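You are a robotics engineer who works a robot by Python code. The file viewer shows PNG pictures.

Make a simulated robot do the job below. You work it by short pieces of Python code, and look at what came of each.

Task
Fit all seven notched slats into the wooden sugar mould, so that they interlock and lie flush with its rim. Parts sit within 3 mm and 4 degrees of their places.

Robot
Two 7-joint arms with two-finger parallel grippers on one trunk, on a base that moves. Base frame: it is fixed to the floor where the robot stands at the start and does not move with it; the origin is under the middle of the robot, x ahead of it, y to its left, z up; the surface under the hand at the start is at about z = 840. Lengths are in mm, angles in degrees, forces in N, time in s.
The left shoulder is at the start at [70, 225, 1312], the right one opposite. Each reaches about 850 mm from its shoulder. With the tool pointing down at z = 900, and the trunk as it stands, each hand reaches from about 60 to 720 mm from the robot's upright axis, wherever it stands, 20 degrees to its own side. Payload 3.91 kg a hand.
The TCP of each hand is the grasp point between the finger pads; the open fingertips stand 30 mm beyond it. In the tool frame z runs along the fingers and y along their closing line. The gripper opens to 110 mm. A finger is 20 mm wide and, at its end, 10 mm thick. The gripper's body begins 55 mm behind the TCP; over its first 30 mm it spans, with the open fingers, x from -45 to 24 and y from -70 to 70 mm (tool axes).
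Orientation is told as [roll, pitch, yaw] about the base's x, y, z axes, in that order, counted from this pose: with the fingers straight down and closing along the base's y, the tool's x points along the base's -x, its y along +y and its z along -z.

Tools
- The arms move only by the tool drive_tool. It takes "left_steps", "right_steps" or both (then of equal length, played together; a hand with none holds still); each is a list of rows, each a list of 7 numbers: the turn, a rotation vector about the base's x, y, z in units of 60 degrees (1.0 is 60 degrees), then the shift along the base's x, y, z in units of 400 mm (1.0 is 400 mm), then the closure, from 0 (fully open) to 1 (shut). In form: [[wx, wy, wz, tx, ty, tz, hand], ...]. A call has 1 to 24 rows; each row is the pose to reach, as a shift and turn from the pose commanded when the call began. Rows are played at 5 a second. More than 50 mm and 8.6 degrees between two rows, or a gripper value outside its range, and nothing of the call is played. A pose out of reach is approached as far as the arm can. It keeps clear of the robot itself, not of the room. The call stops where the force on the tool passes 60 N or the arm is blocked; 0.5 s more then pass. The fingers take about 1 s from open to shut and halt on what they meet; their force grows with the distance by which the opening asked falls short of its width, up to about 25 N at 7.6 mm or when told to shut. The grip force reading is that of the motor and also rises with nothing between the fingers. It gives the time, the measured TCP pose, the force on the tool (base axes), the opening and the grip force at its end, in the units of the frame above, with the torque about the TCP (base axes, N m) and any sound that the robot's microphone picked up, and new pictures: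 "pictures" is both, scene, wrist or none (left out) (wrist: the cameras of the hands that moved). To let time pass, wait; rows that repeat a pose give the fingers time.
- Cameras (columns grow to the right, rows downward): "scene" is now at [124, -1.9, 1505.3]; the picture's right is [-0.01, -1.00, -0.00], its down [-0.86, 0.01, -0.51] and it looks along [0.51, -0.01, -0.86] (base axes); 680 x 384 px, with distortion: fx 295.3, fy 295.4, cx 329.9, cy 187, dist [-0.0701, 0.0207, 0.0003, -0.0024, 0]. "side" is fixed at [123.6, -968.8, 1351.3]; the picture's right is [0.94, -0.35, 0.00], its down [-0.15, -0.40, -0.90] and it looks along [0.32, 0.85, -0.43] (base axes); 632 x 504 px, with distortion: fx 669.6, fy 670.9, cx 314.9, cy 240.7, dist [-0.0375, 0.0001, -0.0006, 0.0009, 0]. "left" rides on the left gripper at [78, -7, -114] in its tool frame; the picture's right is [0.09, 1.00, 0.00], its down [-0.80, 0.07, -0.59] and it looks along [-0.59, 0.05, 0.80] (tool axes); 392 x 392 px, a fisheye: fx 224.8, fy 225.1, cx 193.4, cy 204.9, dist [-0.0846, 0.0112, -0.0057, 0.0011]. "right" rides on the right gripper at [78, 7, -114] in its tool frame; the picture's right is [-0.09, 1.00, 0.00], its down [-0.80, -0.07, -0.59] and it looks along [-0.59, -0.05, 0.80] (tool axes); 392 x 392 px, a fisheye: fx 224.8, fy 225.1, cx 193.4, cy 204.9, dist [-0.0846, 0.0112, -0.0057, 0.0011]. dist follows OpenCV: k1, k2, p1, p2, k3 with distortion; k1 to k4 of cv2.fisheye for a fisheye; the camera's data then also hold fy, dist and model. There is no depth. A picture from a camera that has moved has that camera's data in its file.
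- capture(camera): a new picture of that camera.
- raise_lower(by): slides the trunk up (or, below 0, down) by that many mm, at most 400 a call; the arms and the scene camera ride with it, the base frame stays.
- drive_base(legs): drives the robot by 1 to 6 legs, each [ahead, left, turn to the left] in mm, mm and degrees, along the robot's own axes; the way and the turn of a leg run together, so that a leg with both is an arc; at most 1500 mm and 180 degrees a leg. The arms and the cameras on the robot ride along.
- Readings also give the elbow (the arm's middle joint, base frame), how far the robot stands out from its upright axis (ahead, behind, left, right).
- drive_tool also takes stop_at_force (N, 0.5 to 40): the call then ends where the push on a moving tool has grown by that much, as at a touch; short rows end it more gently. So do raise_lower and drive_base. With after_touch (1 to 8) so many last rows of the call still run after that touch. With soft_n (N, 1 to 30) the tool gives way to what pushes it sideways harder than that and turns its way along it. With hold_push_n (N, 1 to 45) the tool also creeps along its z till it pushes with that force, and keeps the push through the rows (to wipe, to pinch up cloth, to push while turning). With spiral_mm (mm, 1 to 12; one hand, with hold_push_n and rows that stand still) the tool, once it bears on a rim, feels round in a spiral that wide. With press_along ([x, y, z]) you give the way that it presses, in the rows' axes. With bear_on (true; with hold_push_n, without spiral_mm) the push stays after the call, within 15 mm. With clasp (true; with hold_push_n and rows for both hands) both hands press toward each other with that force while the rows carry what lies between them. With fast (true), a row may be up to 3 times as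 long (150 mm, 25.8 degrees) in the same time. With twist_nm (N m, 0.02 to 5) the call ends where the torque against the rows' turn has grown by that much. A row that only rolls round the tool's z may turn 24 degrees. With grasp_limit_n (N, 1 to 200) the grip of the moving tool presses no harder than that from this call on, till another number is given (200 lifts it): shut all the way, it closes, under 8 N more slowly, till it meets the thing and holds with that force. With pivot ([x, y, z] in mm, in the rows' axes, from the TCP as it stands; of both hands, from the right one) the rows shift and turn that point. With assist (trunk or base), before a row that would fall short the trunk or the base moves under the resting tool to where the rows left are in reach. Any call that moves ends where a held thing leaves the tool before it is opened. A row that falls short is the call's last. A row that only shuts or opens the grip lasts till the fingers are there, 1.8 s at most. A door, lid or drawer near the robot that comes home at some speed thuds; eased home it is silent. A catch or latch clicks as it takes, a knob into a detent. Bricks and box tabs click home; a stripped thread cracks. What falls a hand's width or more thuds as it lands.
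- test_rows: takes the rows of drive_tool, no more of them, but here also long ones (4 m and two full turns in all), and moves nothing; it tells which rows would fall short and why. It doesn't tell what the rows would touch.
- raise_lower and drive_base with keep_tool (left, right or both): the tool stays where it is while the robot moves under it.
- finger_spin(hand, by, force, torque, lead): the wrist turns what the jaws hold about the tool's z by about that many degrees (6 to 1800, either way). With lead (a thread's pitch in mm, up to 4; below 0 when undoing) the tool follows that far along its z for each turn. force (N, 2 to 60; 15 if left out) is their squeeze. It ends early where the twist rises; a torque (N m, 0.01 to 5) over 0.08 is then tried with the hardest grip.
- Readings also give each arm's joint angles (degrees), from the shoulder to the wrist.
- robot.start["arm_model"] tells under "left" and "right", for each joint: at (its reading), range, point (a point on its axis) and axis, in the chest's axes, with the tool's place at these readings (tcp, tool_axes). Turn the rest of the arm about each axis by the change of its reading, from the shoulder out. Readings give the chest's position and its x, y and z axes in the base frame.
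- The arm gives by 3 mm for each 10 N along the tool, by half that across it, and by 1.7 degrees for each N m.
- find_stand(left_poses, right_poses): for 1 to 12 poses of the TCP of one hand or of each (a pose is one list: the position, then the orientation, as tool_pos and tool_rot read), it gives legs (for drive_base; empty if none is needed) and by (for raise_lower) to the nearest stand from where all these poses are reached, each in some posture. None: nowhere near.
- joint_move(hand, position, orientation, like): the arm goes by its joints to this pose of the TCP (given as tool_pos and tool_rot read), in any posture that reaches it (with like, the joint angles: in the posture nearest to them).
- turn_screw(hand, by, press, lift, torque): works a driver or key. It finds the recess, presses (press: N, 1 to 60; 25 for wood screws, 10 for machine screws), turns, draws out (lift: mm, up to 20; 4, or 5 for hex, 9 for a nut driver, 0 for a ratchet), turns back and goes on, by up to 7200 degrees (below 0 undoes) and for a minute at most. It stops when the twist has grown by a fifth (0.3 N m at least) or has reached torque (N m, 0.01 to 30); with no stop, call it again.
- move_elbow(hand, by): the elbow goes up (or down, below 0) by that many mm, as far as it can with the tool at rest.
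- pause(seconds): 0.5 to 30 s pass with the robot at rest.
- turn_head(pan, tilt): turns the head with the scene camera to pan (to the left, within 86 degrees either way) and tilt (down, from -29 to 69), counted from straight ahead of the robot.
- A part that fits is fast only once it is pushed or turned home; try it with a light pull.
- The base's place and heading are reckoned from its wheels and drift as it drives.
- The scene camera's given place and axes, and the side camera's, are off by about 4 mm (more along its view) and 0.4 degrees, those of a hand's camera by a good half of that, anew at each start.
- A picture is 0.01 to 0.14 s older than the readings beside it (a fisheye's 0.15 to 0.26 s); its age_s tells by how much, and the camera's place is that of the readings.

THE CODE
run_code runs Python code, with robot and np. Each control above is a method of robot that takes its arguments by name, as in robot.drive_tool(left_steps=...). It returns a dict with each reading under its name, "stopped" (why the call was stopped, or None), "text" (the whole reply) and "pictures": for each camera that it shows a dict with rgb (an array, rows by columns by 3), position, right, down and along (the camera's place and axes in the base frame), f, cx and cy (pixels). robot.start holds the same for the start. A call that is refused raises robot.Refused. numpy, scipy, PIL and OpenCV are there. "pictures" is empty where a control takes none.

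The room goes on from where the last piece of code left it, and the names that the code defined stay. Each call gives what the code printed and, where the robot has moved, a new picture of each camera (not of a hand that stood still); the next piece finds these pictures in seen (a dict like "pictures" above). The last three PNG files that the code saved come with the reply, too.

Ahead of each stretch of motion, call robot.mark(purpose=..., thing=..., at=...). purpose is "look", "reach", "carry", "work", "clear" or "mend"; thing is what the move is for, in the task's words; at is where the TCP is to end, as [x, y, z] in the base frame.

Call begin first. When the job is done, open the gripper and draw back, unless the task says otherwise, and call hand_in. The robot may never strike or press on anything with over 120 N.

Request:
begin()

```text
The code runs in /workdir/runs/start0.
time: 0.0
left_tool_pos: [506.2, 73.5, 1118.0]
left_tool_rot: [0.1, 0.0, -0.1]
left_force: [-0.3, -0.1, -0.1]
left_wrist_torque: [0.02, -0.02, 0.0]
left_width: 110.0
left_finger_force: 0.0
left_joint angles: [109.6, 21.0, -103.8, 89.1, -83.7, 18.2, 156.9]
left_elbow: [340.8, 312.4, 1406.1]
right_tool_pos: [395.1, -203.4, 1194.8]
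right_tool_rot: [0.0, 0.0, -0.1]
right_force: [-0.3, -1.1, 0.1]
right_wrist_torque: [0.03, 0.0, 0.01]
right_width: 110.1
right_finger_force: 0.1
right_joint angles: [-29.5, 136.2, 49.0, 124.0, -72.3, 36.2, 160.6]
right_elbow: [193.2, -424.6, 1505.5]
trunk travel left (down, up): [-807.0, 133.0]
robot x, y, heading: [0.2, -1.1, 0.3]
stands out: [555.0, 265.0, 384.0, 500.0]
chest position: [5.7, -1.2, 1312.3]
chest axes: [[1.0, 0.0, -0.0041], [0.0, 1.0, 0.0007], [0.0041, -0.0007, 1.0]]
head pan, tilt: [-0.7, 59.4]
at 0 s; pictures: scene, right, left, side
```

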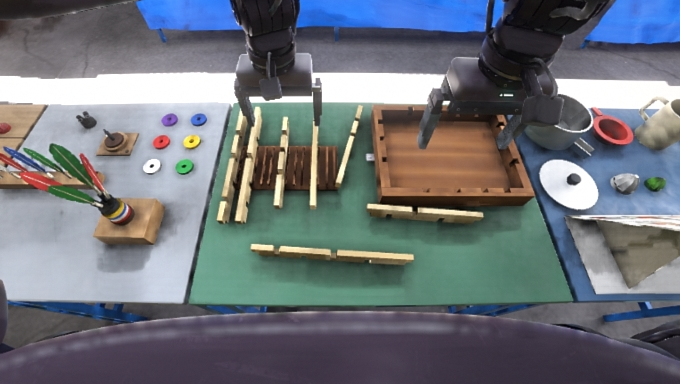

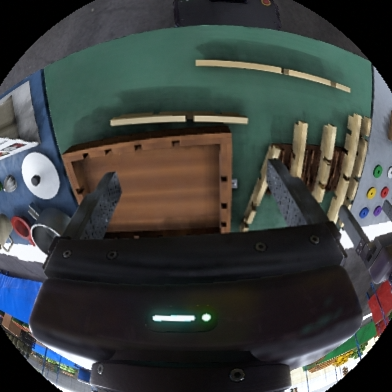

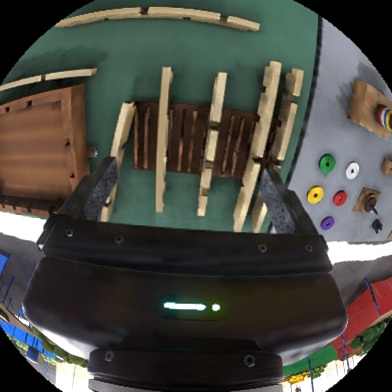

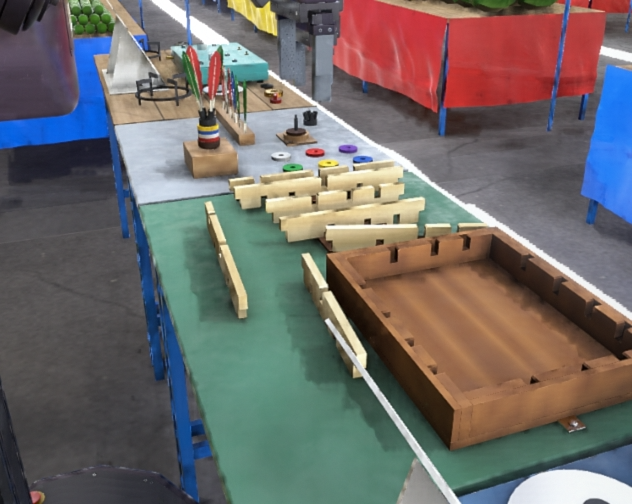

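```python
import cv2, json
from PIL import Image
print(robot.start.keys())
P0={}
for c in ['scene','side','left','right']:
    r=robot.capture(camera=c)
    P0[c]=r['pictures'][c]
    print(c,{k:(v if k!='rgb' else v.shape) for k,v in P0[c].items()})
def crop(p,box,s,name):
    im=Image.fromarray(p['rgb'] if isinstance(p,dict) else p).crop(box)
    im=im.resize((int(im.width*s),int(im.height*s)),Image.BICUBIC); im.save(name)
crop(P0['scene'],(200,90,380,280),6,'a.png')
crop(P0['scene'],(350,90,550,280),6,'b.png')
crop(P0['side'],(190,140,632,460),3,'c.png')
print(robot.start['arm_model'])
```

```text
dict_keys(['stopped', 'text', 'time', 'left_tool_pos', 'left_tool_rot', 'left_force', 'left_wrist_torque', 'left_width', 'left_finger_force', 'left_joint angles', 'left_elbow', 'right_tool_pos', 'right_tool_rot', 'right_force', 'right_wrist_torque', 'right_width', 'right_finger_force', 'right_joint angles', 'right_elbow', 'trunk travel left (down, up)', 'robot x, y, heading', 'stands out', 'chest position', 'chest axes', 'head pan, tilt', 'pictures', 'arm_model'])
scene {'position': array([ 124. ,   -1.9, 1505.3]), 'right': array([-1.290e-02, -9.999e-01, -6.000e-04]), 'down': array([-0.8629,  0.0115, -0.5052]), 'along': array([ 0.5052, -0.006 , -0.863 ]), 'f': 295.3, 'cx': 329.9, 'cy': 187.0, 'fy': 295.4, 'dist': array([-0.0701,  0.0207,  0.0003, -0.0024,  0.    ]), 'model': 'radial', 'age_s': 0.101, 'rgb': (384, 680, 3)}
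side {'position': array([ 123.6, -968.8, 1351.3]), 'right': array([ 0.9363, -0.3512,  0.    ]), 'down': array([-0.1507, -0.4018, -0.9033]), 'along': array([ 0.3172,  0.8457, -0.4291]), 'f': 669.6, 'cx': 314.9, 'cy': 240.7, 'fy': 670.9, 'dist': array([-0.0375,  0.0001, -0.0006,  0.0009,  0.    ]), 'model': 'radial', 'age_s': 0.1, 'rgb': (504, 632, 3)}
left {'position': array([ 429.2,   66.6, 1232.1]), 'right': array([-0.0882,  0.9961, -0.0011]), 'down': array([0.8012, 0.0717, 0.5942]), 'along': array([ 0.5919,  0.0515, -0.8044]), 'f': 224.8, 'cx': 193.4, 'cy': 204.9, 'fy': 225.1, 'dist': array([-0.0846,  0.0112, -0.0057,  0.0011]), 'model': 'fisheye', 'age_s': 0.211, 'rgb': (392, 392, 3)}
right {'position': array([ 317.7, -195.8, 1307.3]), 'right': array([ 8.800e-02,  9.961e-01, -9.000e-04]), 'down': array([ 0.8007, -0.0702,  0.595 ]), 'along': array([ 0.5926, -0.0531, -0.8037]), 'f': 224.8, 'cx': 193.4, 'cy': 204.9, 'fy': 225.1, 'dist': array([-0.0846,  0.0112, -0.0057,  0.0011]), 'model': 'fisheye', 'age_s': 0.217, 'rgb': (392, 392, 3)}
{'left': {'at': [109.62, 20.97, -103.76, 89.06, -83.74, 18.2, 156.89], 'range': [[-66.0, 170.0], [-23.0, 147.0], [-147.0, 147.0], [2.0, 144.0], [-84.0, 84.0], [-115.0, 115.0], [-172.0, 172.0]], 'point': [[64.7, 155.9, 0.4], [64.7, 225.9, 0.3], [143.7, 258.1, 28.8], [336.3, 315.2, 93.2], [474.1, 65.9, 71.2], [496.1, 75.0, 0.1], [496.5, 75.0, -54.9]], 'axis': [[0.0, -1.0, 0.0007], [-0.3395, 0.0006, 0.9406], [-0.8783, -0.3582, -0.3168], [0.2497, 0.2215, -0.9427], [-0.8714, -0.373, -0.3185], [-0.3925, 0.9198, -0.0035], [-0.0073, 0.0007, 1.0]], 'slides': [False, False, False, False, False, False, False], 'tcp': [497.5, 74.9, -189.9], 'tool_axes': [[-1.0, 0.0, -0.0073], [0.0, 1.0, -0.0007], [0.0073, -0.0007, -1.0]]}, 'right': {'at': [-29.53, 136.25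, 49.0, 124.01, -72.33, 36.25, 160.59], 'range': [[-66.0, 170.0], [-23.0, 147.0], [-147.0, 147.0], [2.0, 144.0], [-84.0, 84.0], [-115.0, 115.0], [-172.0, 172.0]], 'point': [[64.7, -154.1, 0.6], [64.7, -224.1, 0.6], [96.5, -286.3, 57.4], [187.2, -420.5, 192.4], [341.5, -186.9, 135.5], [383.8, -201.7, 75.4], [384.2, -201.8, 20.4]], 'axis': [[0.0, -1.0, 0.0007], [-0.8721, 0.0003, 0.4893], [0.3534, -0.6911, 0.6305], [-0.4363, 0.4744, 0.7646], [0.7558, -0.2679, 0.5975], [0.3328, 0.943, 0.0018], [0.0079, -0.0008, -1.0]], 'slides': [False, False, False, False, False, False, False], 'tcp': [385.3, -201.9, -114.6], 'tool_axes': [[-1.0, 0.0005, -0.0079], [0.0005, 1.0, -0.0008], [0.0079, -0.0008, -1.0]]}}
at 0 s; pictures: a.png, b.png, c.png
```

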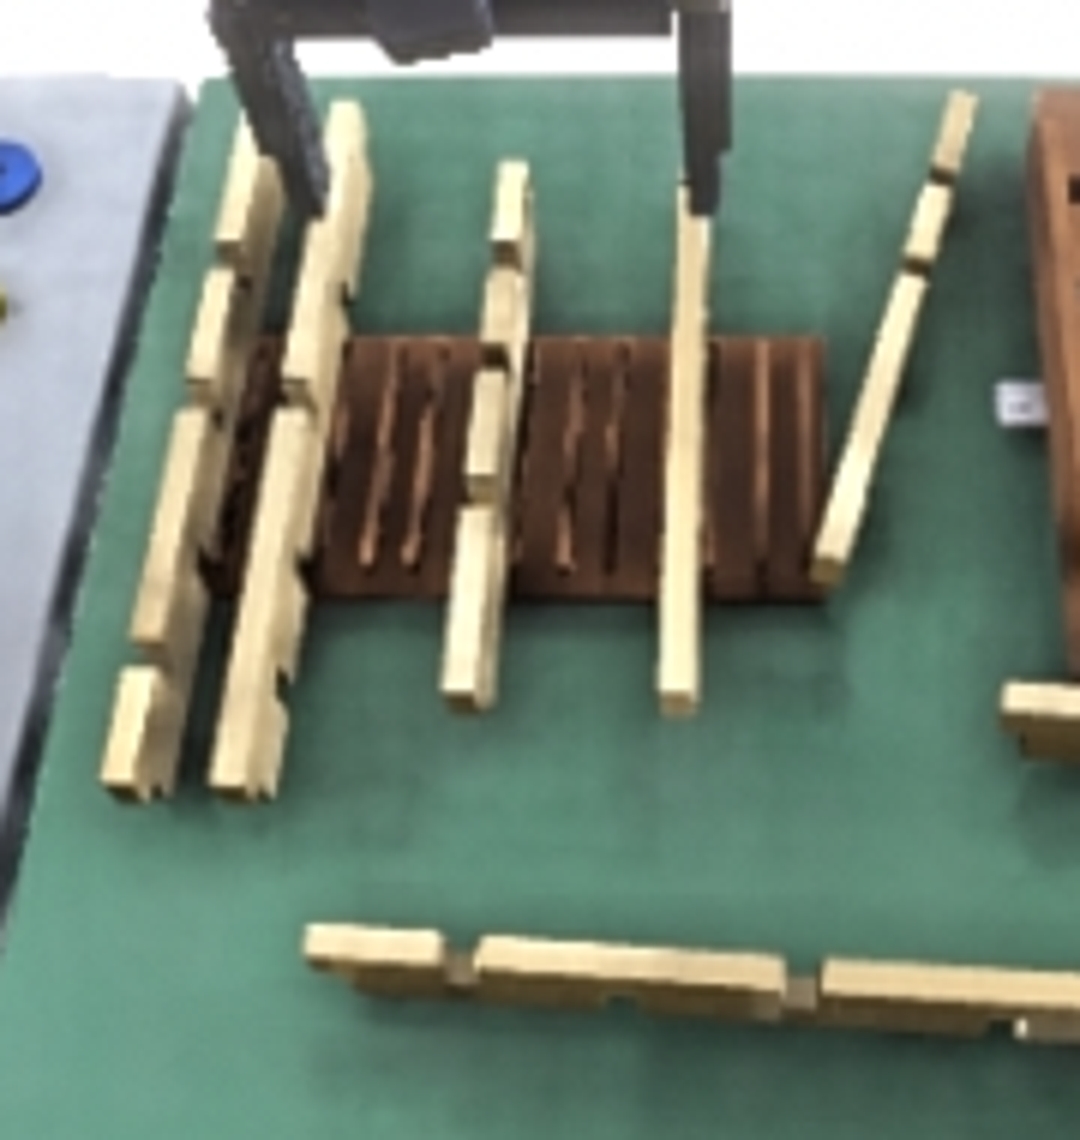

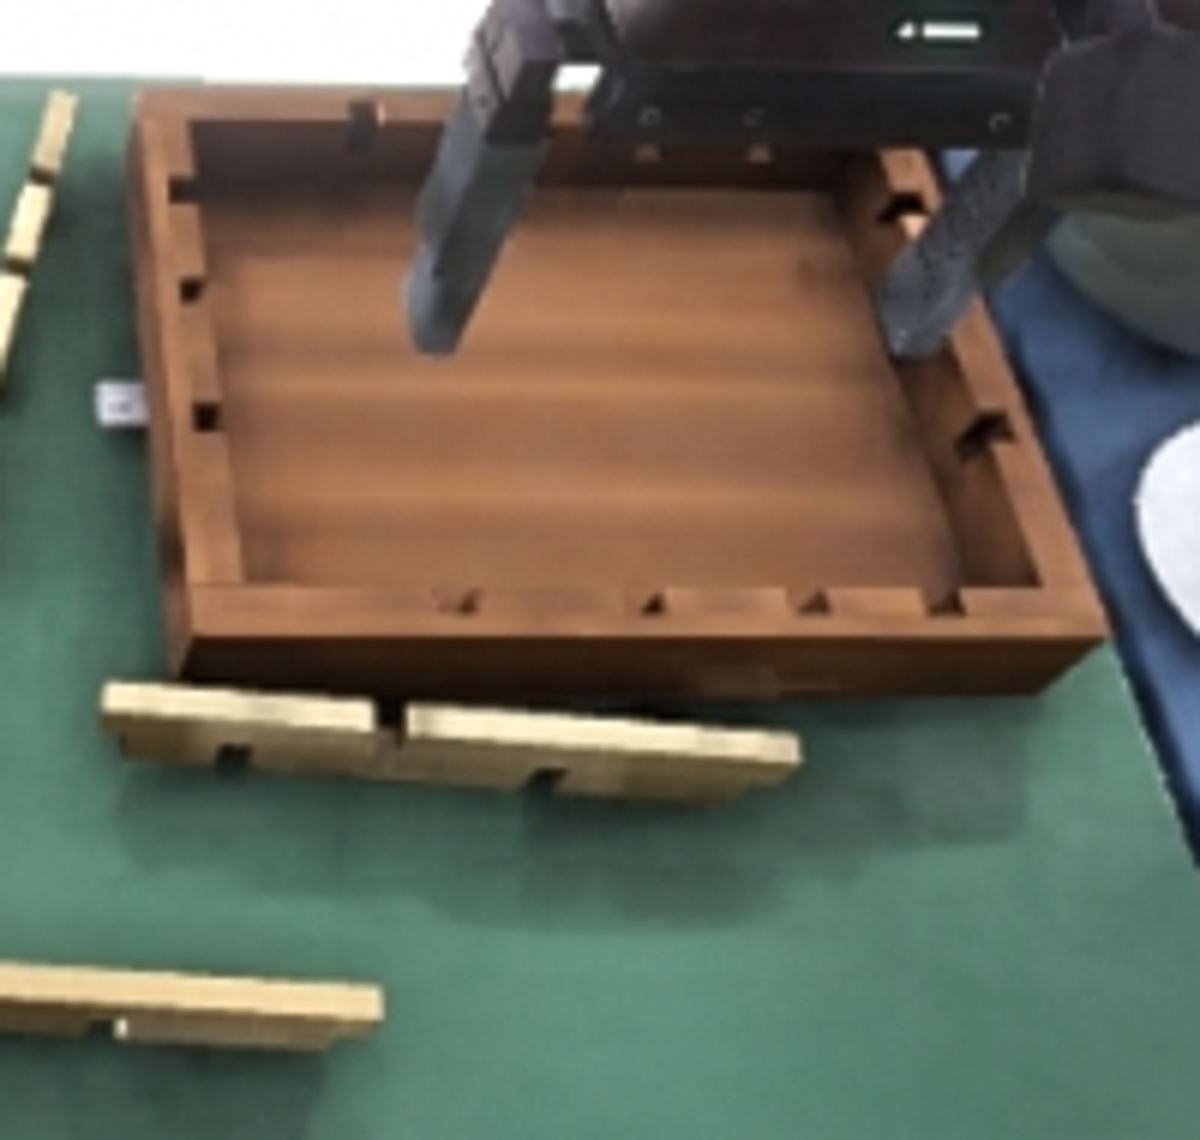

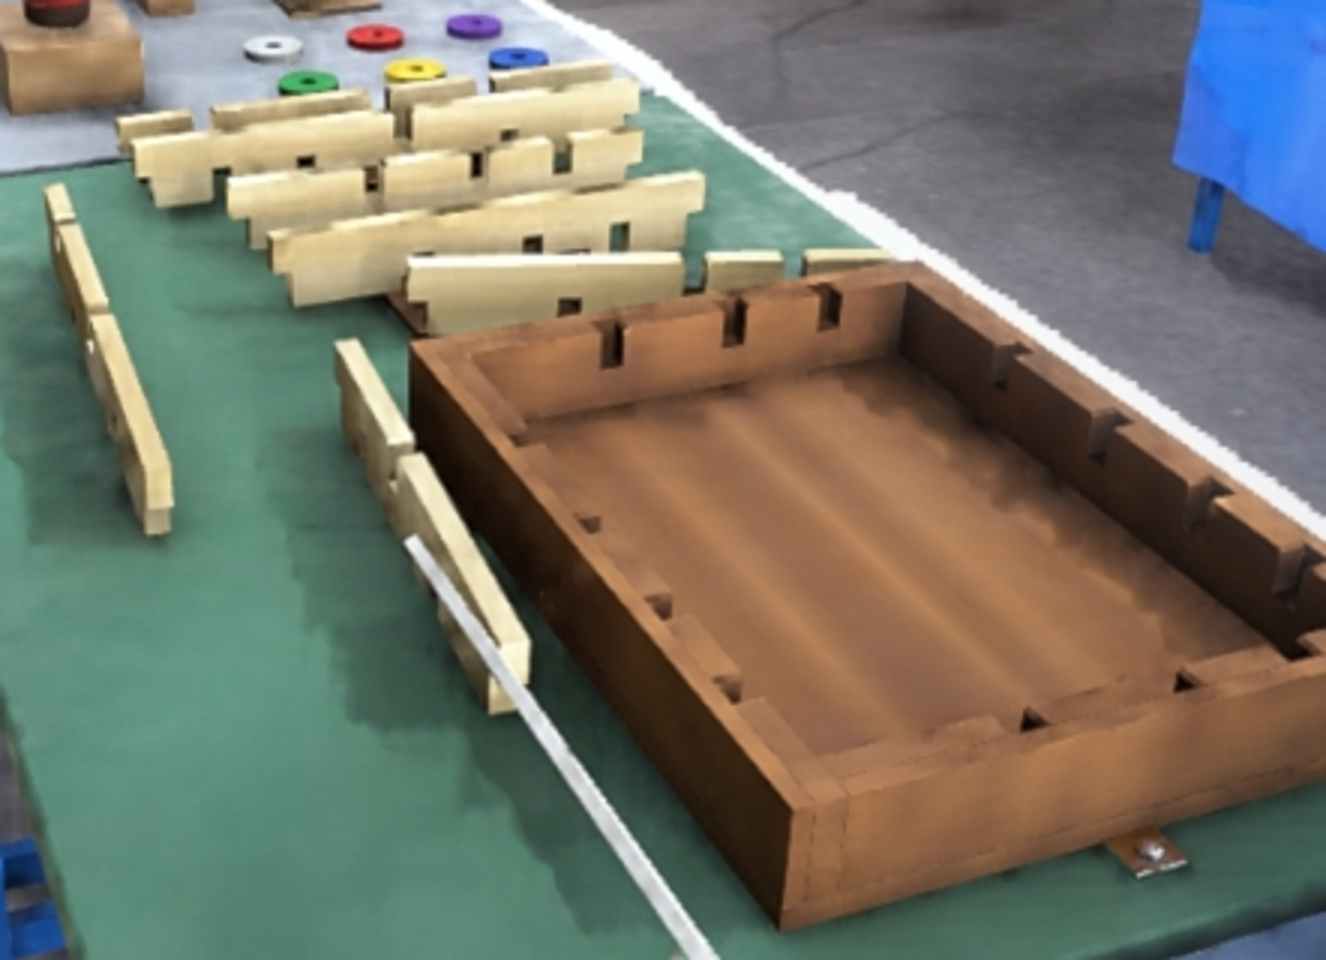

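```python
def avgcap(c,n=6):
    ps=[robot.capture(camera=c)['pictures'][c] for i in range(n)]
    p=dict(ps[-1]); p['rgb']=np.clip(np.mean([q['rgb'].astype(float) for q in ps],0)+.5,0,255).astype(np.uint8)
    p['sd']=np.std([q['rgb'].astype(float) for q in ps],0).mean()
    return p
def Kof(p): return np.array([[p['f'],0,p['cx']],[0,p['fy'],p['cy']],[0,0,1.]])
def Rof(p):
    R=np.array([p['right'],p['down'],p['along']],float)
    u,s,vt=np.linalg.svd(R); return u@vt
def proj(p,X):
    X=np.atleast_2d(np.array(X,float)); Xc=(X-p['position'])@Rof(p).T
    d=p['dist']
    if p['model']=='fisheye':
        r=np.hypot(Xc[:,0],Xc[:,1])+1e-12; th=np.arctan2(r,Xc[:,2])
        td=th*(1+d[0]*th**2+d[1]*th**4+d[2]*th**6+d[3]*th**8)
        x=Xc[:,0]/r*td; y=Xc[:,1]/r*td
    else:
        a=Xc[:,0]/Xc[:,2]; b=Xc[:,1]/Xc[:,2]; r2=a*a+b*b
        k=1+d[0]*r2+d[1]*r2**2+d[4]*r2**3
        x=a*k+2*d[2]*a*b+d[3]*(r2+2*a*a); y=b*k+d[2]*(r2+2*b*b)+2*d[3]*a*b
    return np.c_[p['f']*x+p['cx'],p['fy']*y+p['cy']]
def ray(p,uv):
    uv=np.array(uv,float).reshape(-1,1,2)
    if p['model']=='fisheye': n=cv2.fisheye.undistortPoints(uv,Kof(p),np.array(p['dist'],float))
    else: n=cv2.undistortPointsIter(uv,Kof(p),np.array(p['dist'],float),None,None,(3,50,1e-9))
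    n=n.reshape(-1,2); d=np.c_[n,np.ones(len(n))]@Rof(p)
    return d/np.linalg.norm(d,axis=1)[:,None]
def onz(p,uv,z):
    d=ray(p,uv); t=(z-p['position'][2])/d[:,2]
    return p['position']+d*t[:,None]
def tri(obs):
    A=np.zeros((3,3));b=np.zeros(3)
    for p,uv in obs:
        d=ray(p,uv)[0];M=np.eye(3)-np.outer(d,d);A+=M;b+=M@p['position']
    X=np.linalg.solve(A,b)
    return X,[np.round(proj(p,X)[0]-uv,1) for p,uv in obs]
np.set_printoptions(precision=2,suppress=True,linewidth=150)
for c in P0:
    P0[c]=avgcap(c); print(c,P0[c]['sd'])
crop(P0['left'],(0,0,330,250),4,'a.png')
crop(P0['right'],(50,40,392,250),4,'b.png')
crop(P0['side'],(220,150,500,270),6,'c.png')
```

```text
scene 0.6583076628593647
side 0.6619988528584502
left 3.2803583278378694
right 1.9497808512648076
at 0 s; pictures: a.png, b.png, c.png
```

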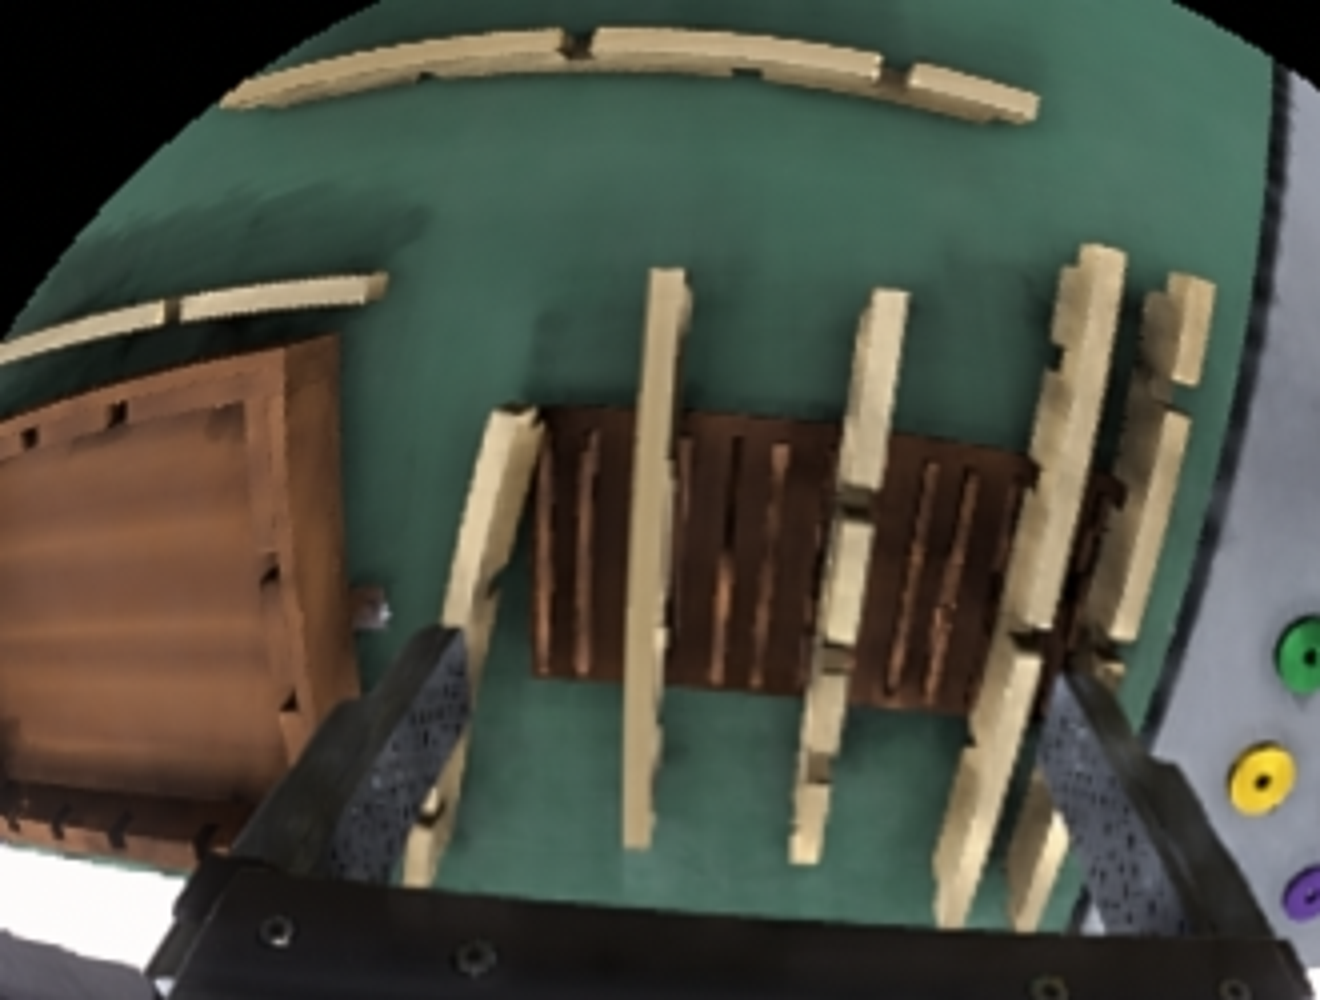

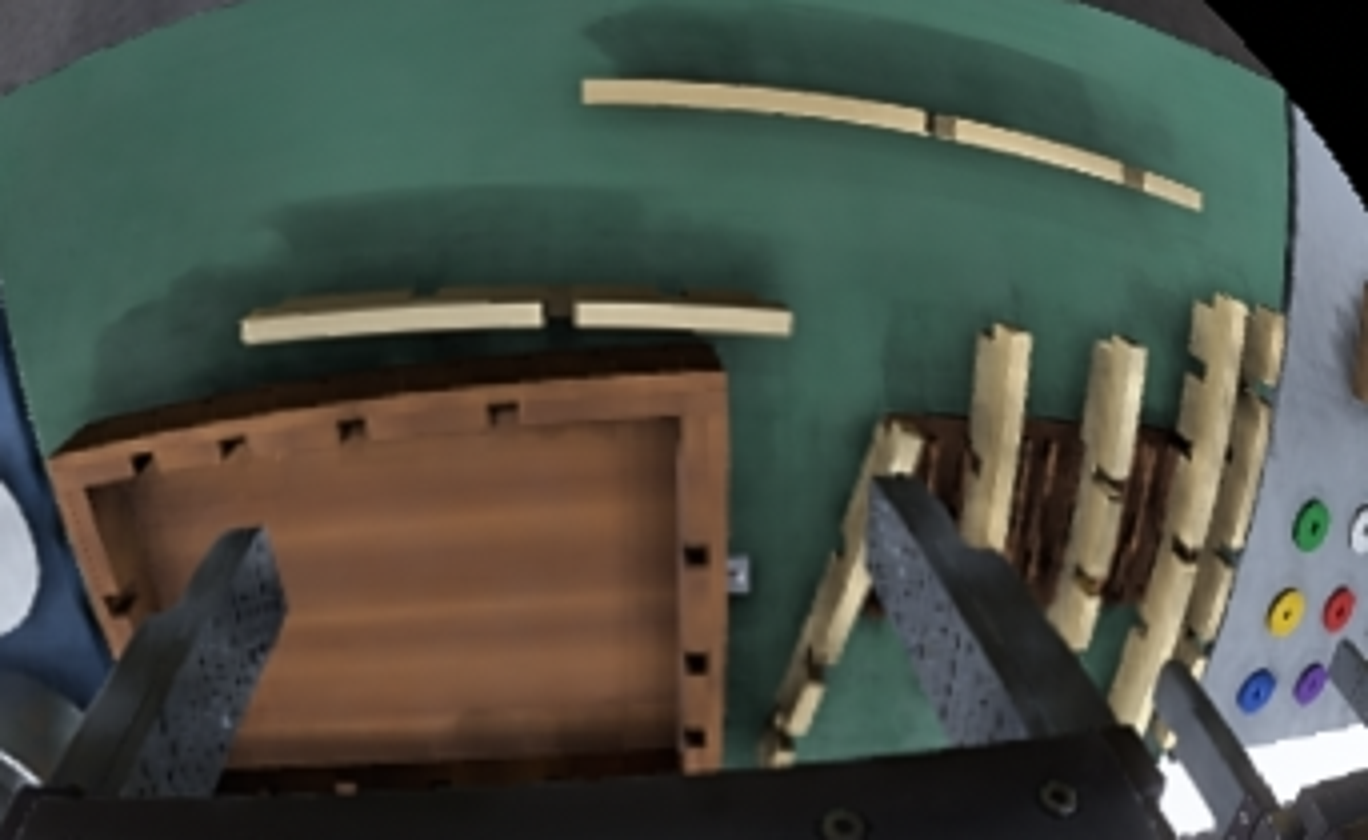

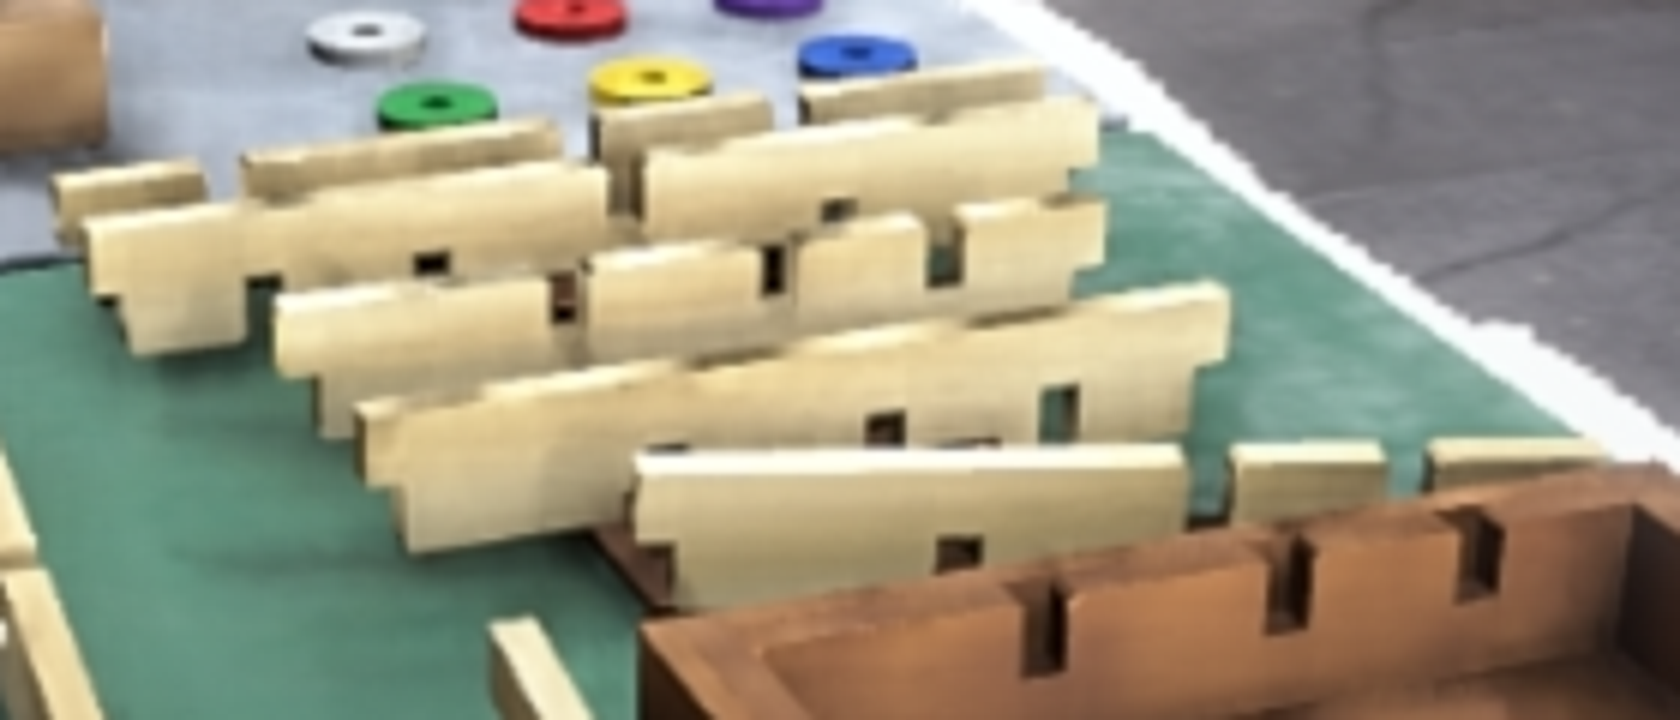

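```python
def cp(x0,y0,s): return lambda U,V: np.array([x0+U/s-.5,y0+V/s-.5])
sa=cp(200,90,6); sb=cp(350,90,6); d3=cp(190,140,3); d6=cp(220,150,6); l4=cp(0,0,4); r4=cp(50,40,4)
S,D,L,R=P0['scene'],P0['side'],P0['left'],P0['right']
for n,o in dict(
 NL=[(S,sb(189,636)),(D,d3(410,342)),(R,r4(725,372)),(L,l4(283,347))],
 NR=[(S,sb(1112,638)),(D,d3(793,808)),(R,r4(50,457))],
 FL=[(S,sb(136,88)),(D,d3(915,260))],
 NRb=[(S,sb(1035,695)),(D,d3(782,930))],
 FLi=[(S,sb(191,121)),(D,d6(1635,505))],
 s3near=[(S,sa(678,690)),(D,d6(362,410)),(L,l4(667,268))],
 s2near=[(S,sa(461,690)),(D,d6(278,302)),(L,l4(891,290))],
 s2far=[(S,sa(513,161)),(D,d6(1100,202)),(L,l4(805,864))],
 Lright=[(S,sb(382,1003)),(D,d3(155,468)),(R,r4(583,92))],
 Lleft=[(S,sa(307,938)),(D,d3(55,187)),(R,r4(1201,201)),(L,l4(1038,105))],
).items(): print(n,*tri(o))
def rect(p,z,xr,yr,s):
    xs=np.arange(xr[1],xr[0],-1/s); ys=np.arange(yr[1],yr[0],-1/s)
    Y,X=np.meshgrid(ys,xs); uv=proj(p,np.c_[X.ravel(),Y.ravel(),np.full(X.size,z)]).astype(np.float32)
    return cv2.remap(p['rgb'],uv[:,0].reshape(X.shape),uv[:,1].reshape(X.shape),cv2.INTER_CUBIC)
def grid(im,xr,yr,s,step=50):
    im=im.copy()
    for x in range(int(np.ceil(xr[0]/step)*step),int(xr[1])+1,step):
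        v=int(round((xr[1]-x)*s)); im[min(v,im.shape[0]-1),::4]=(255,255,0); cv2.putText(im,str(x),(2,v-2),0,.45,(255,255,0),1)
    for y in range(int(np.ceil(yr[0]/step)*step),int(yr[1])+1,step):
        u=int(round((yr[1]-y)*s)); im[::4,min(u,im.shape[1]-1)]=(255,255,0); cv2.putText(im,str(y),(u+2,12),0,.45,(255,0,0),1)
    return im
xr=(280,760);yr=(-480,300)
for p,n in((S,'a'),(L,'b'),(R,'c')):
    Image.fromarray(grid(rect(p,885,xr,yr,2),xr,yr,2)).save(n+'.png')
```

```text
NL [ 453.72 -131.68  900.82] [array([ 2.7, -0.2]), array([-1.2,  1.1]), array([2.6, 0.2]), array([0.7, 0.9])]
NR [ 449.32 -505.92  898.3 ] [array([ 1. , -0.5]), array([-1. ,  0.7]), array([ 0.8, -0. ])]
FL [ 753.4  -131.37  899.57] [array([ 0. , -0.3]), array([-0.3,  0.3])]
NRb [ 452.09 -504.47  841.48] [array([ 0. , -0.3]), array([-0.7,  0.4])]
FLi [ 731.86 -155.59  899.68] [array([ 0.1, -0.4]), array([-0.5,  0.5])]
s3near [432.98  30.5  898.74] [array([ 1.7, -0. ]), array([-1. , -0.3]), array([2.2, 0.9])]
s2near [433.67 112.76 899.94] [array([ 2.1, -0.1]), array([-0.6, -0. ]), array([3. , 0.7])]
s2far [707.17 109.96 895.95] [array([2.2, 1.1]), array([-1.2,  0.4]), array([2.4, 2.8])]
Lright [ 309.76 -187.31  888.04] [array([ 2. , -0.1]), array([0.8, 0.9]), array([ 2.7, -0.5])]
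Lleft [337.5  161.29 889.07] [array([3.1, 0.5]), array([-0.5,  1.1]), array([1.7, 1. ]), array([2.1, 0.7])]
at 0 s; pictures: a.png, b.png, c.png
```

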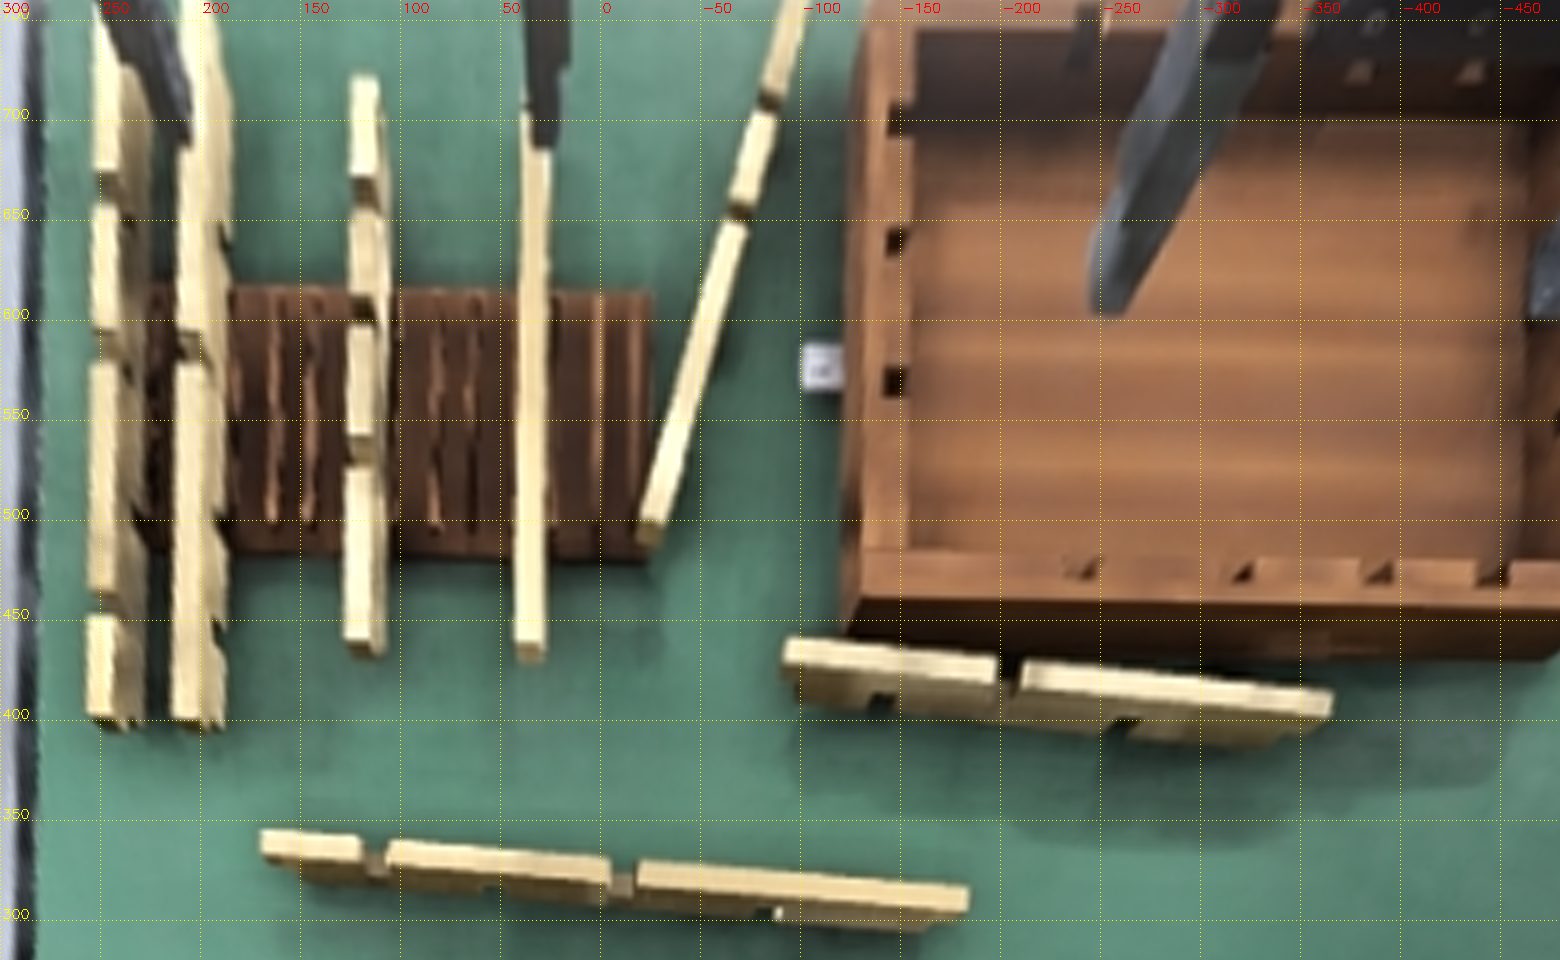

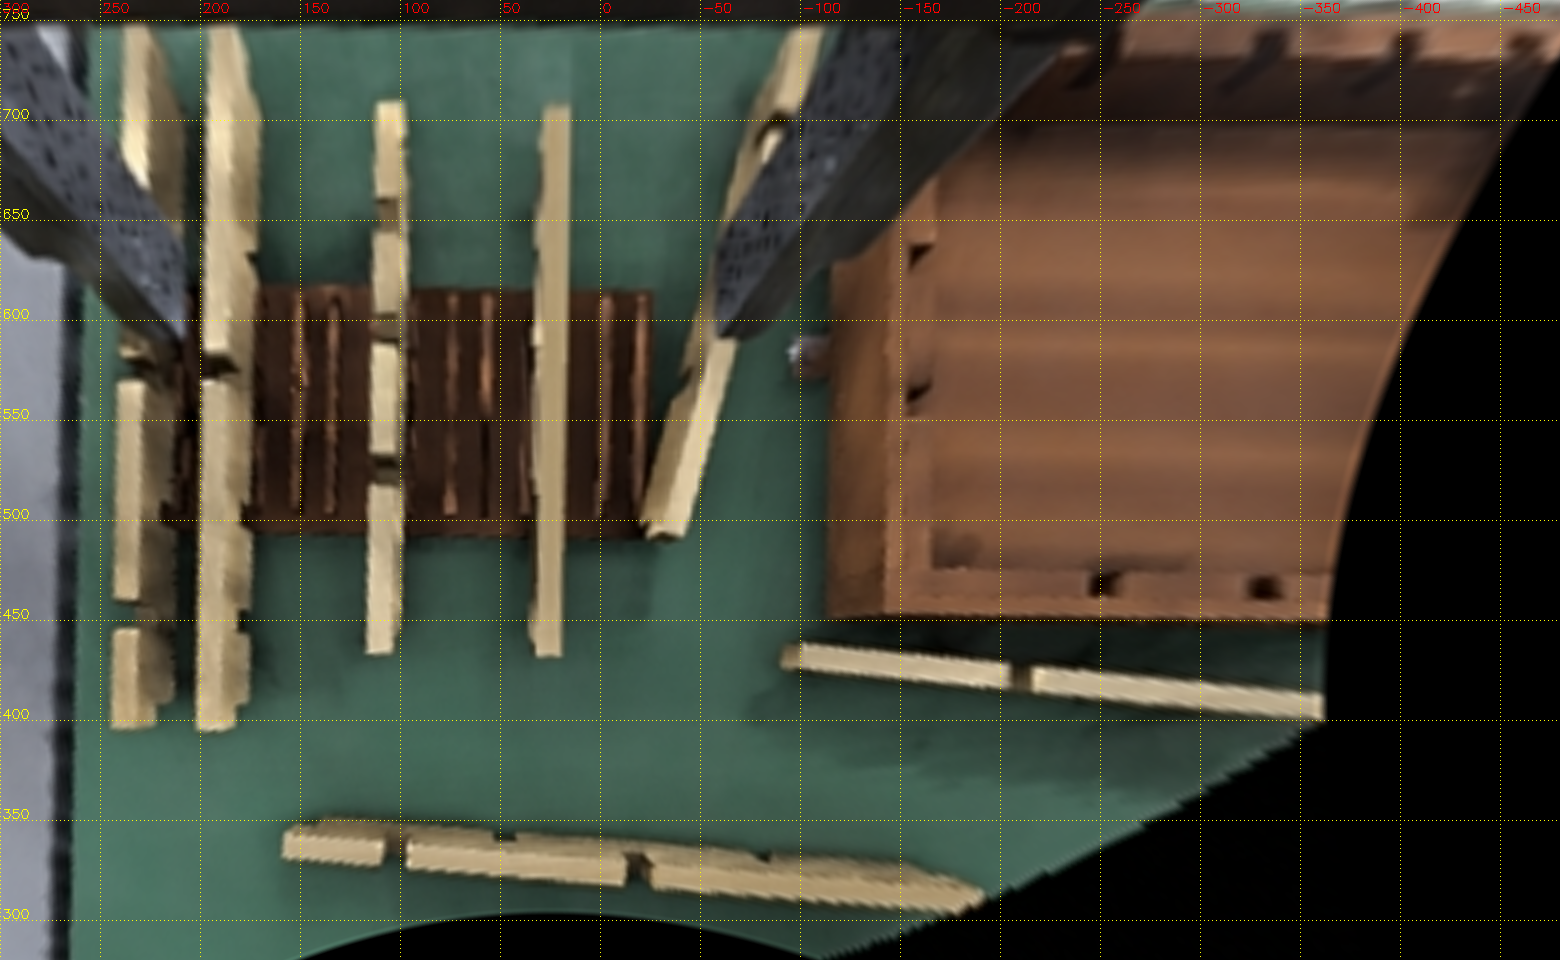

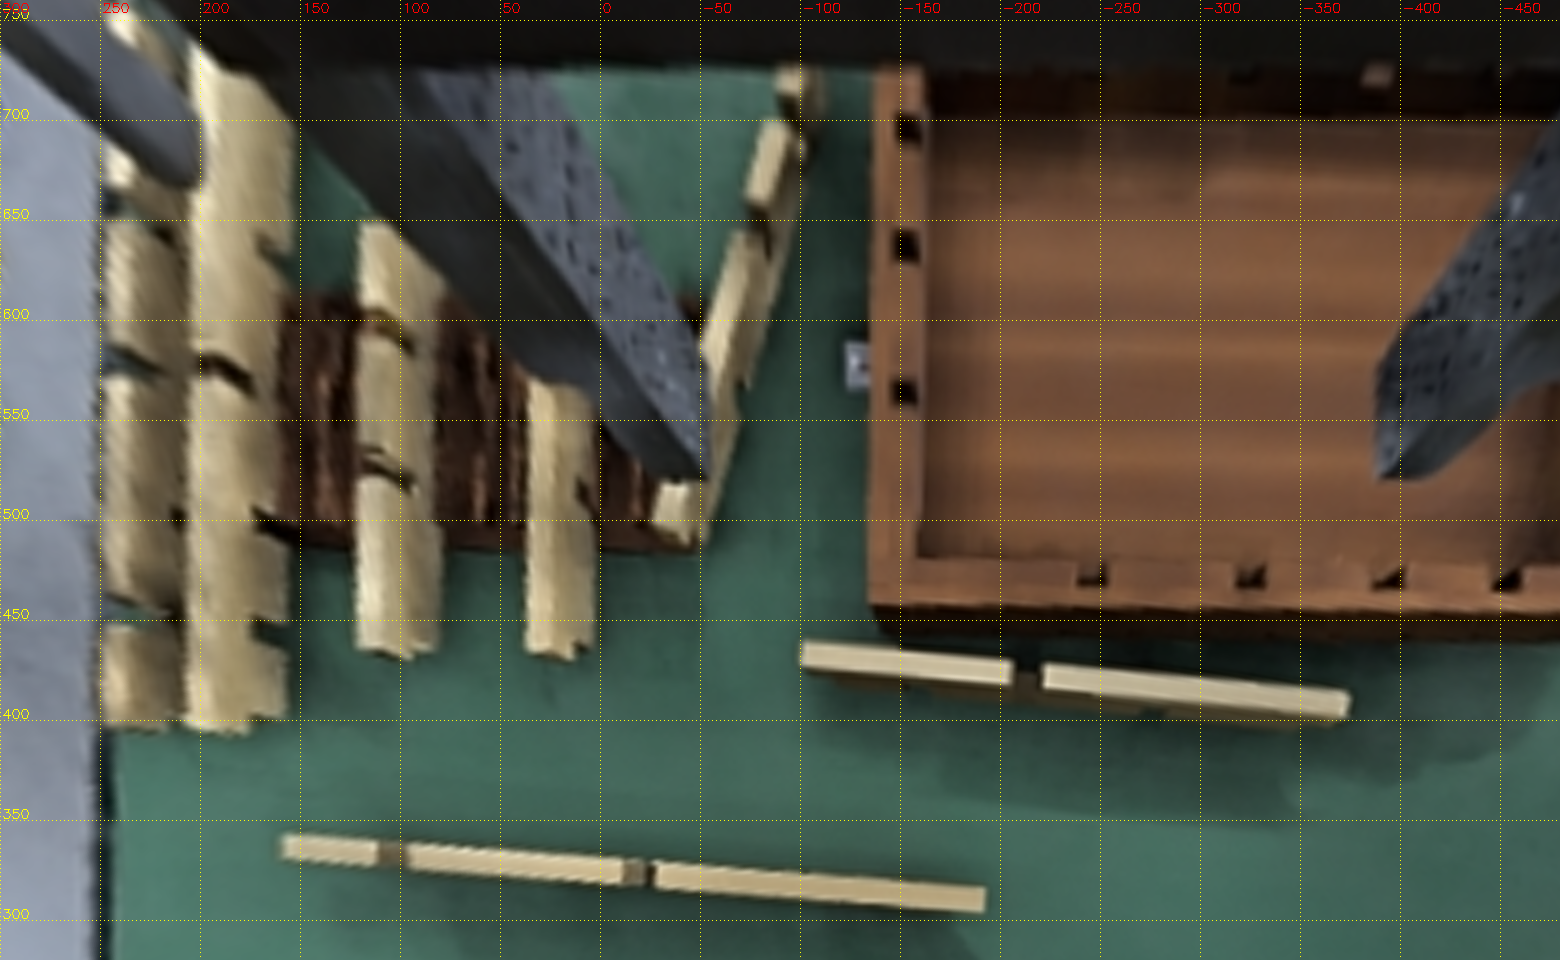

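```python
print('table edge',onz(S,[(190,304),(572,302),(233,103)],840))
print('base in right cam',onz(R,[(175,24),(280,31),(230,24)],250),onz(R,[(175,24),(280,31),(230,24)],840))
print('base in side',onz(D,[(100,467),(150,473),(190,497),(40,480)],250),onz(D,[(100,467),(150,473),(190,497),(40,480)],300))
poses=[[565,110,905,0,0,0],[595,-387,905,0,0,0],[590,238,905,0,0,0],[555,-295,905,0,0,90],[615,-65,895,0,0,-17],[323,-35,895,0,0,85],[685,-295,905,0,0,-90],[685,-295,980,0,0,-90],[420,-240,895,0,0,-95],[595,-445,905,0,0,180]]
r=robot.find_stand(right_poses=poses); print(r['text'])
crop(D,(0,0,632,504),2,'a.png')
crop(S,(0,200,680,384),2.5,'b.png')
crop(R,(100,0,392,100),4,'c.png')
```

```text
table edge [[ 225.03  298.61  840.  ]
 [ 211.2  -540.86  840.  ]
 [ 826.63  296.79  840.  ]]
base in right cam [[  77.15 -259.07  250.  ]
 [ 102.96  238.45  250.  ]
 [  91.09   -9.24  250.  ]] [[ 211.38 -223.76  840.  ]
 [ 222.79   -3.87  840.  ]
 [ 217.55 -113.34  840.  ]]
base in side [[ 67.38 260.98 250.  ]
 [171.05 203.94 250.  ]
 [241.29 104.32 250.  ]
 [-61.21 265.25 250.  ]] [[ 69.93 205.14 300.  ]
 [168.9  150.7  300.  ]
 [235.94  55.6  300.  ]
 [-52.82 209.22 300.  ]]
legs: [[75.0, 0.0, 0.0], [0.0, 0.0, 30.0]]
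by: 0.0
at 0 s; pictures: scene, side, a.png, b.png, c.png
```

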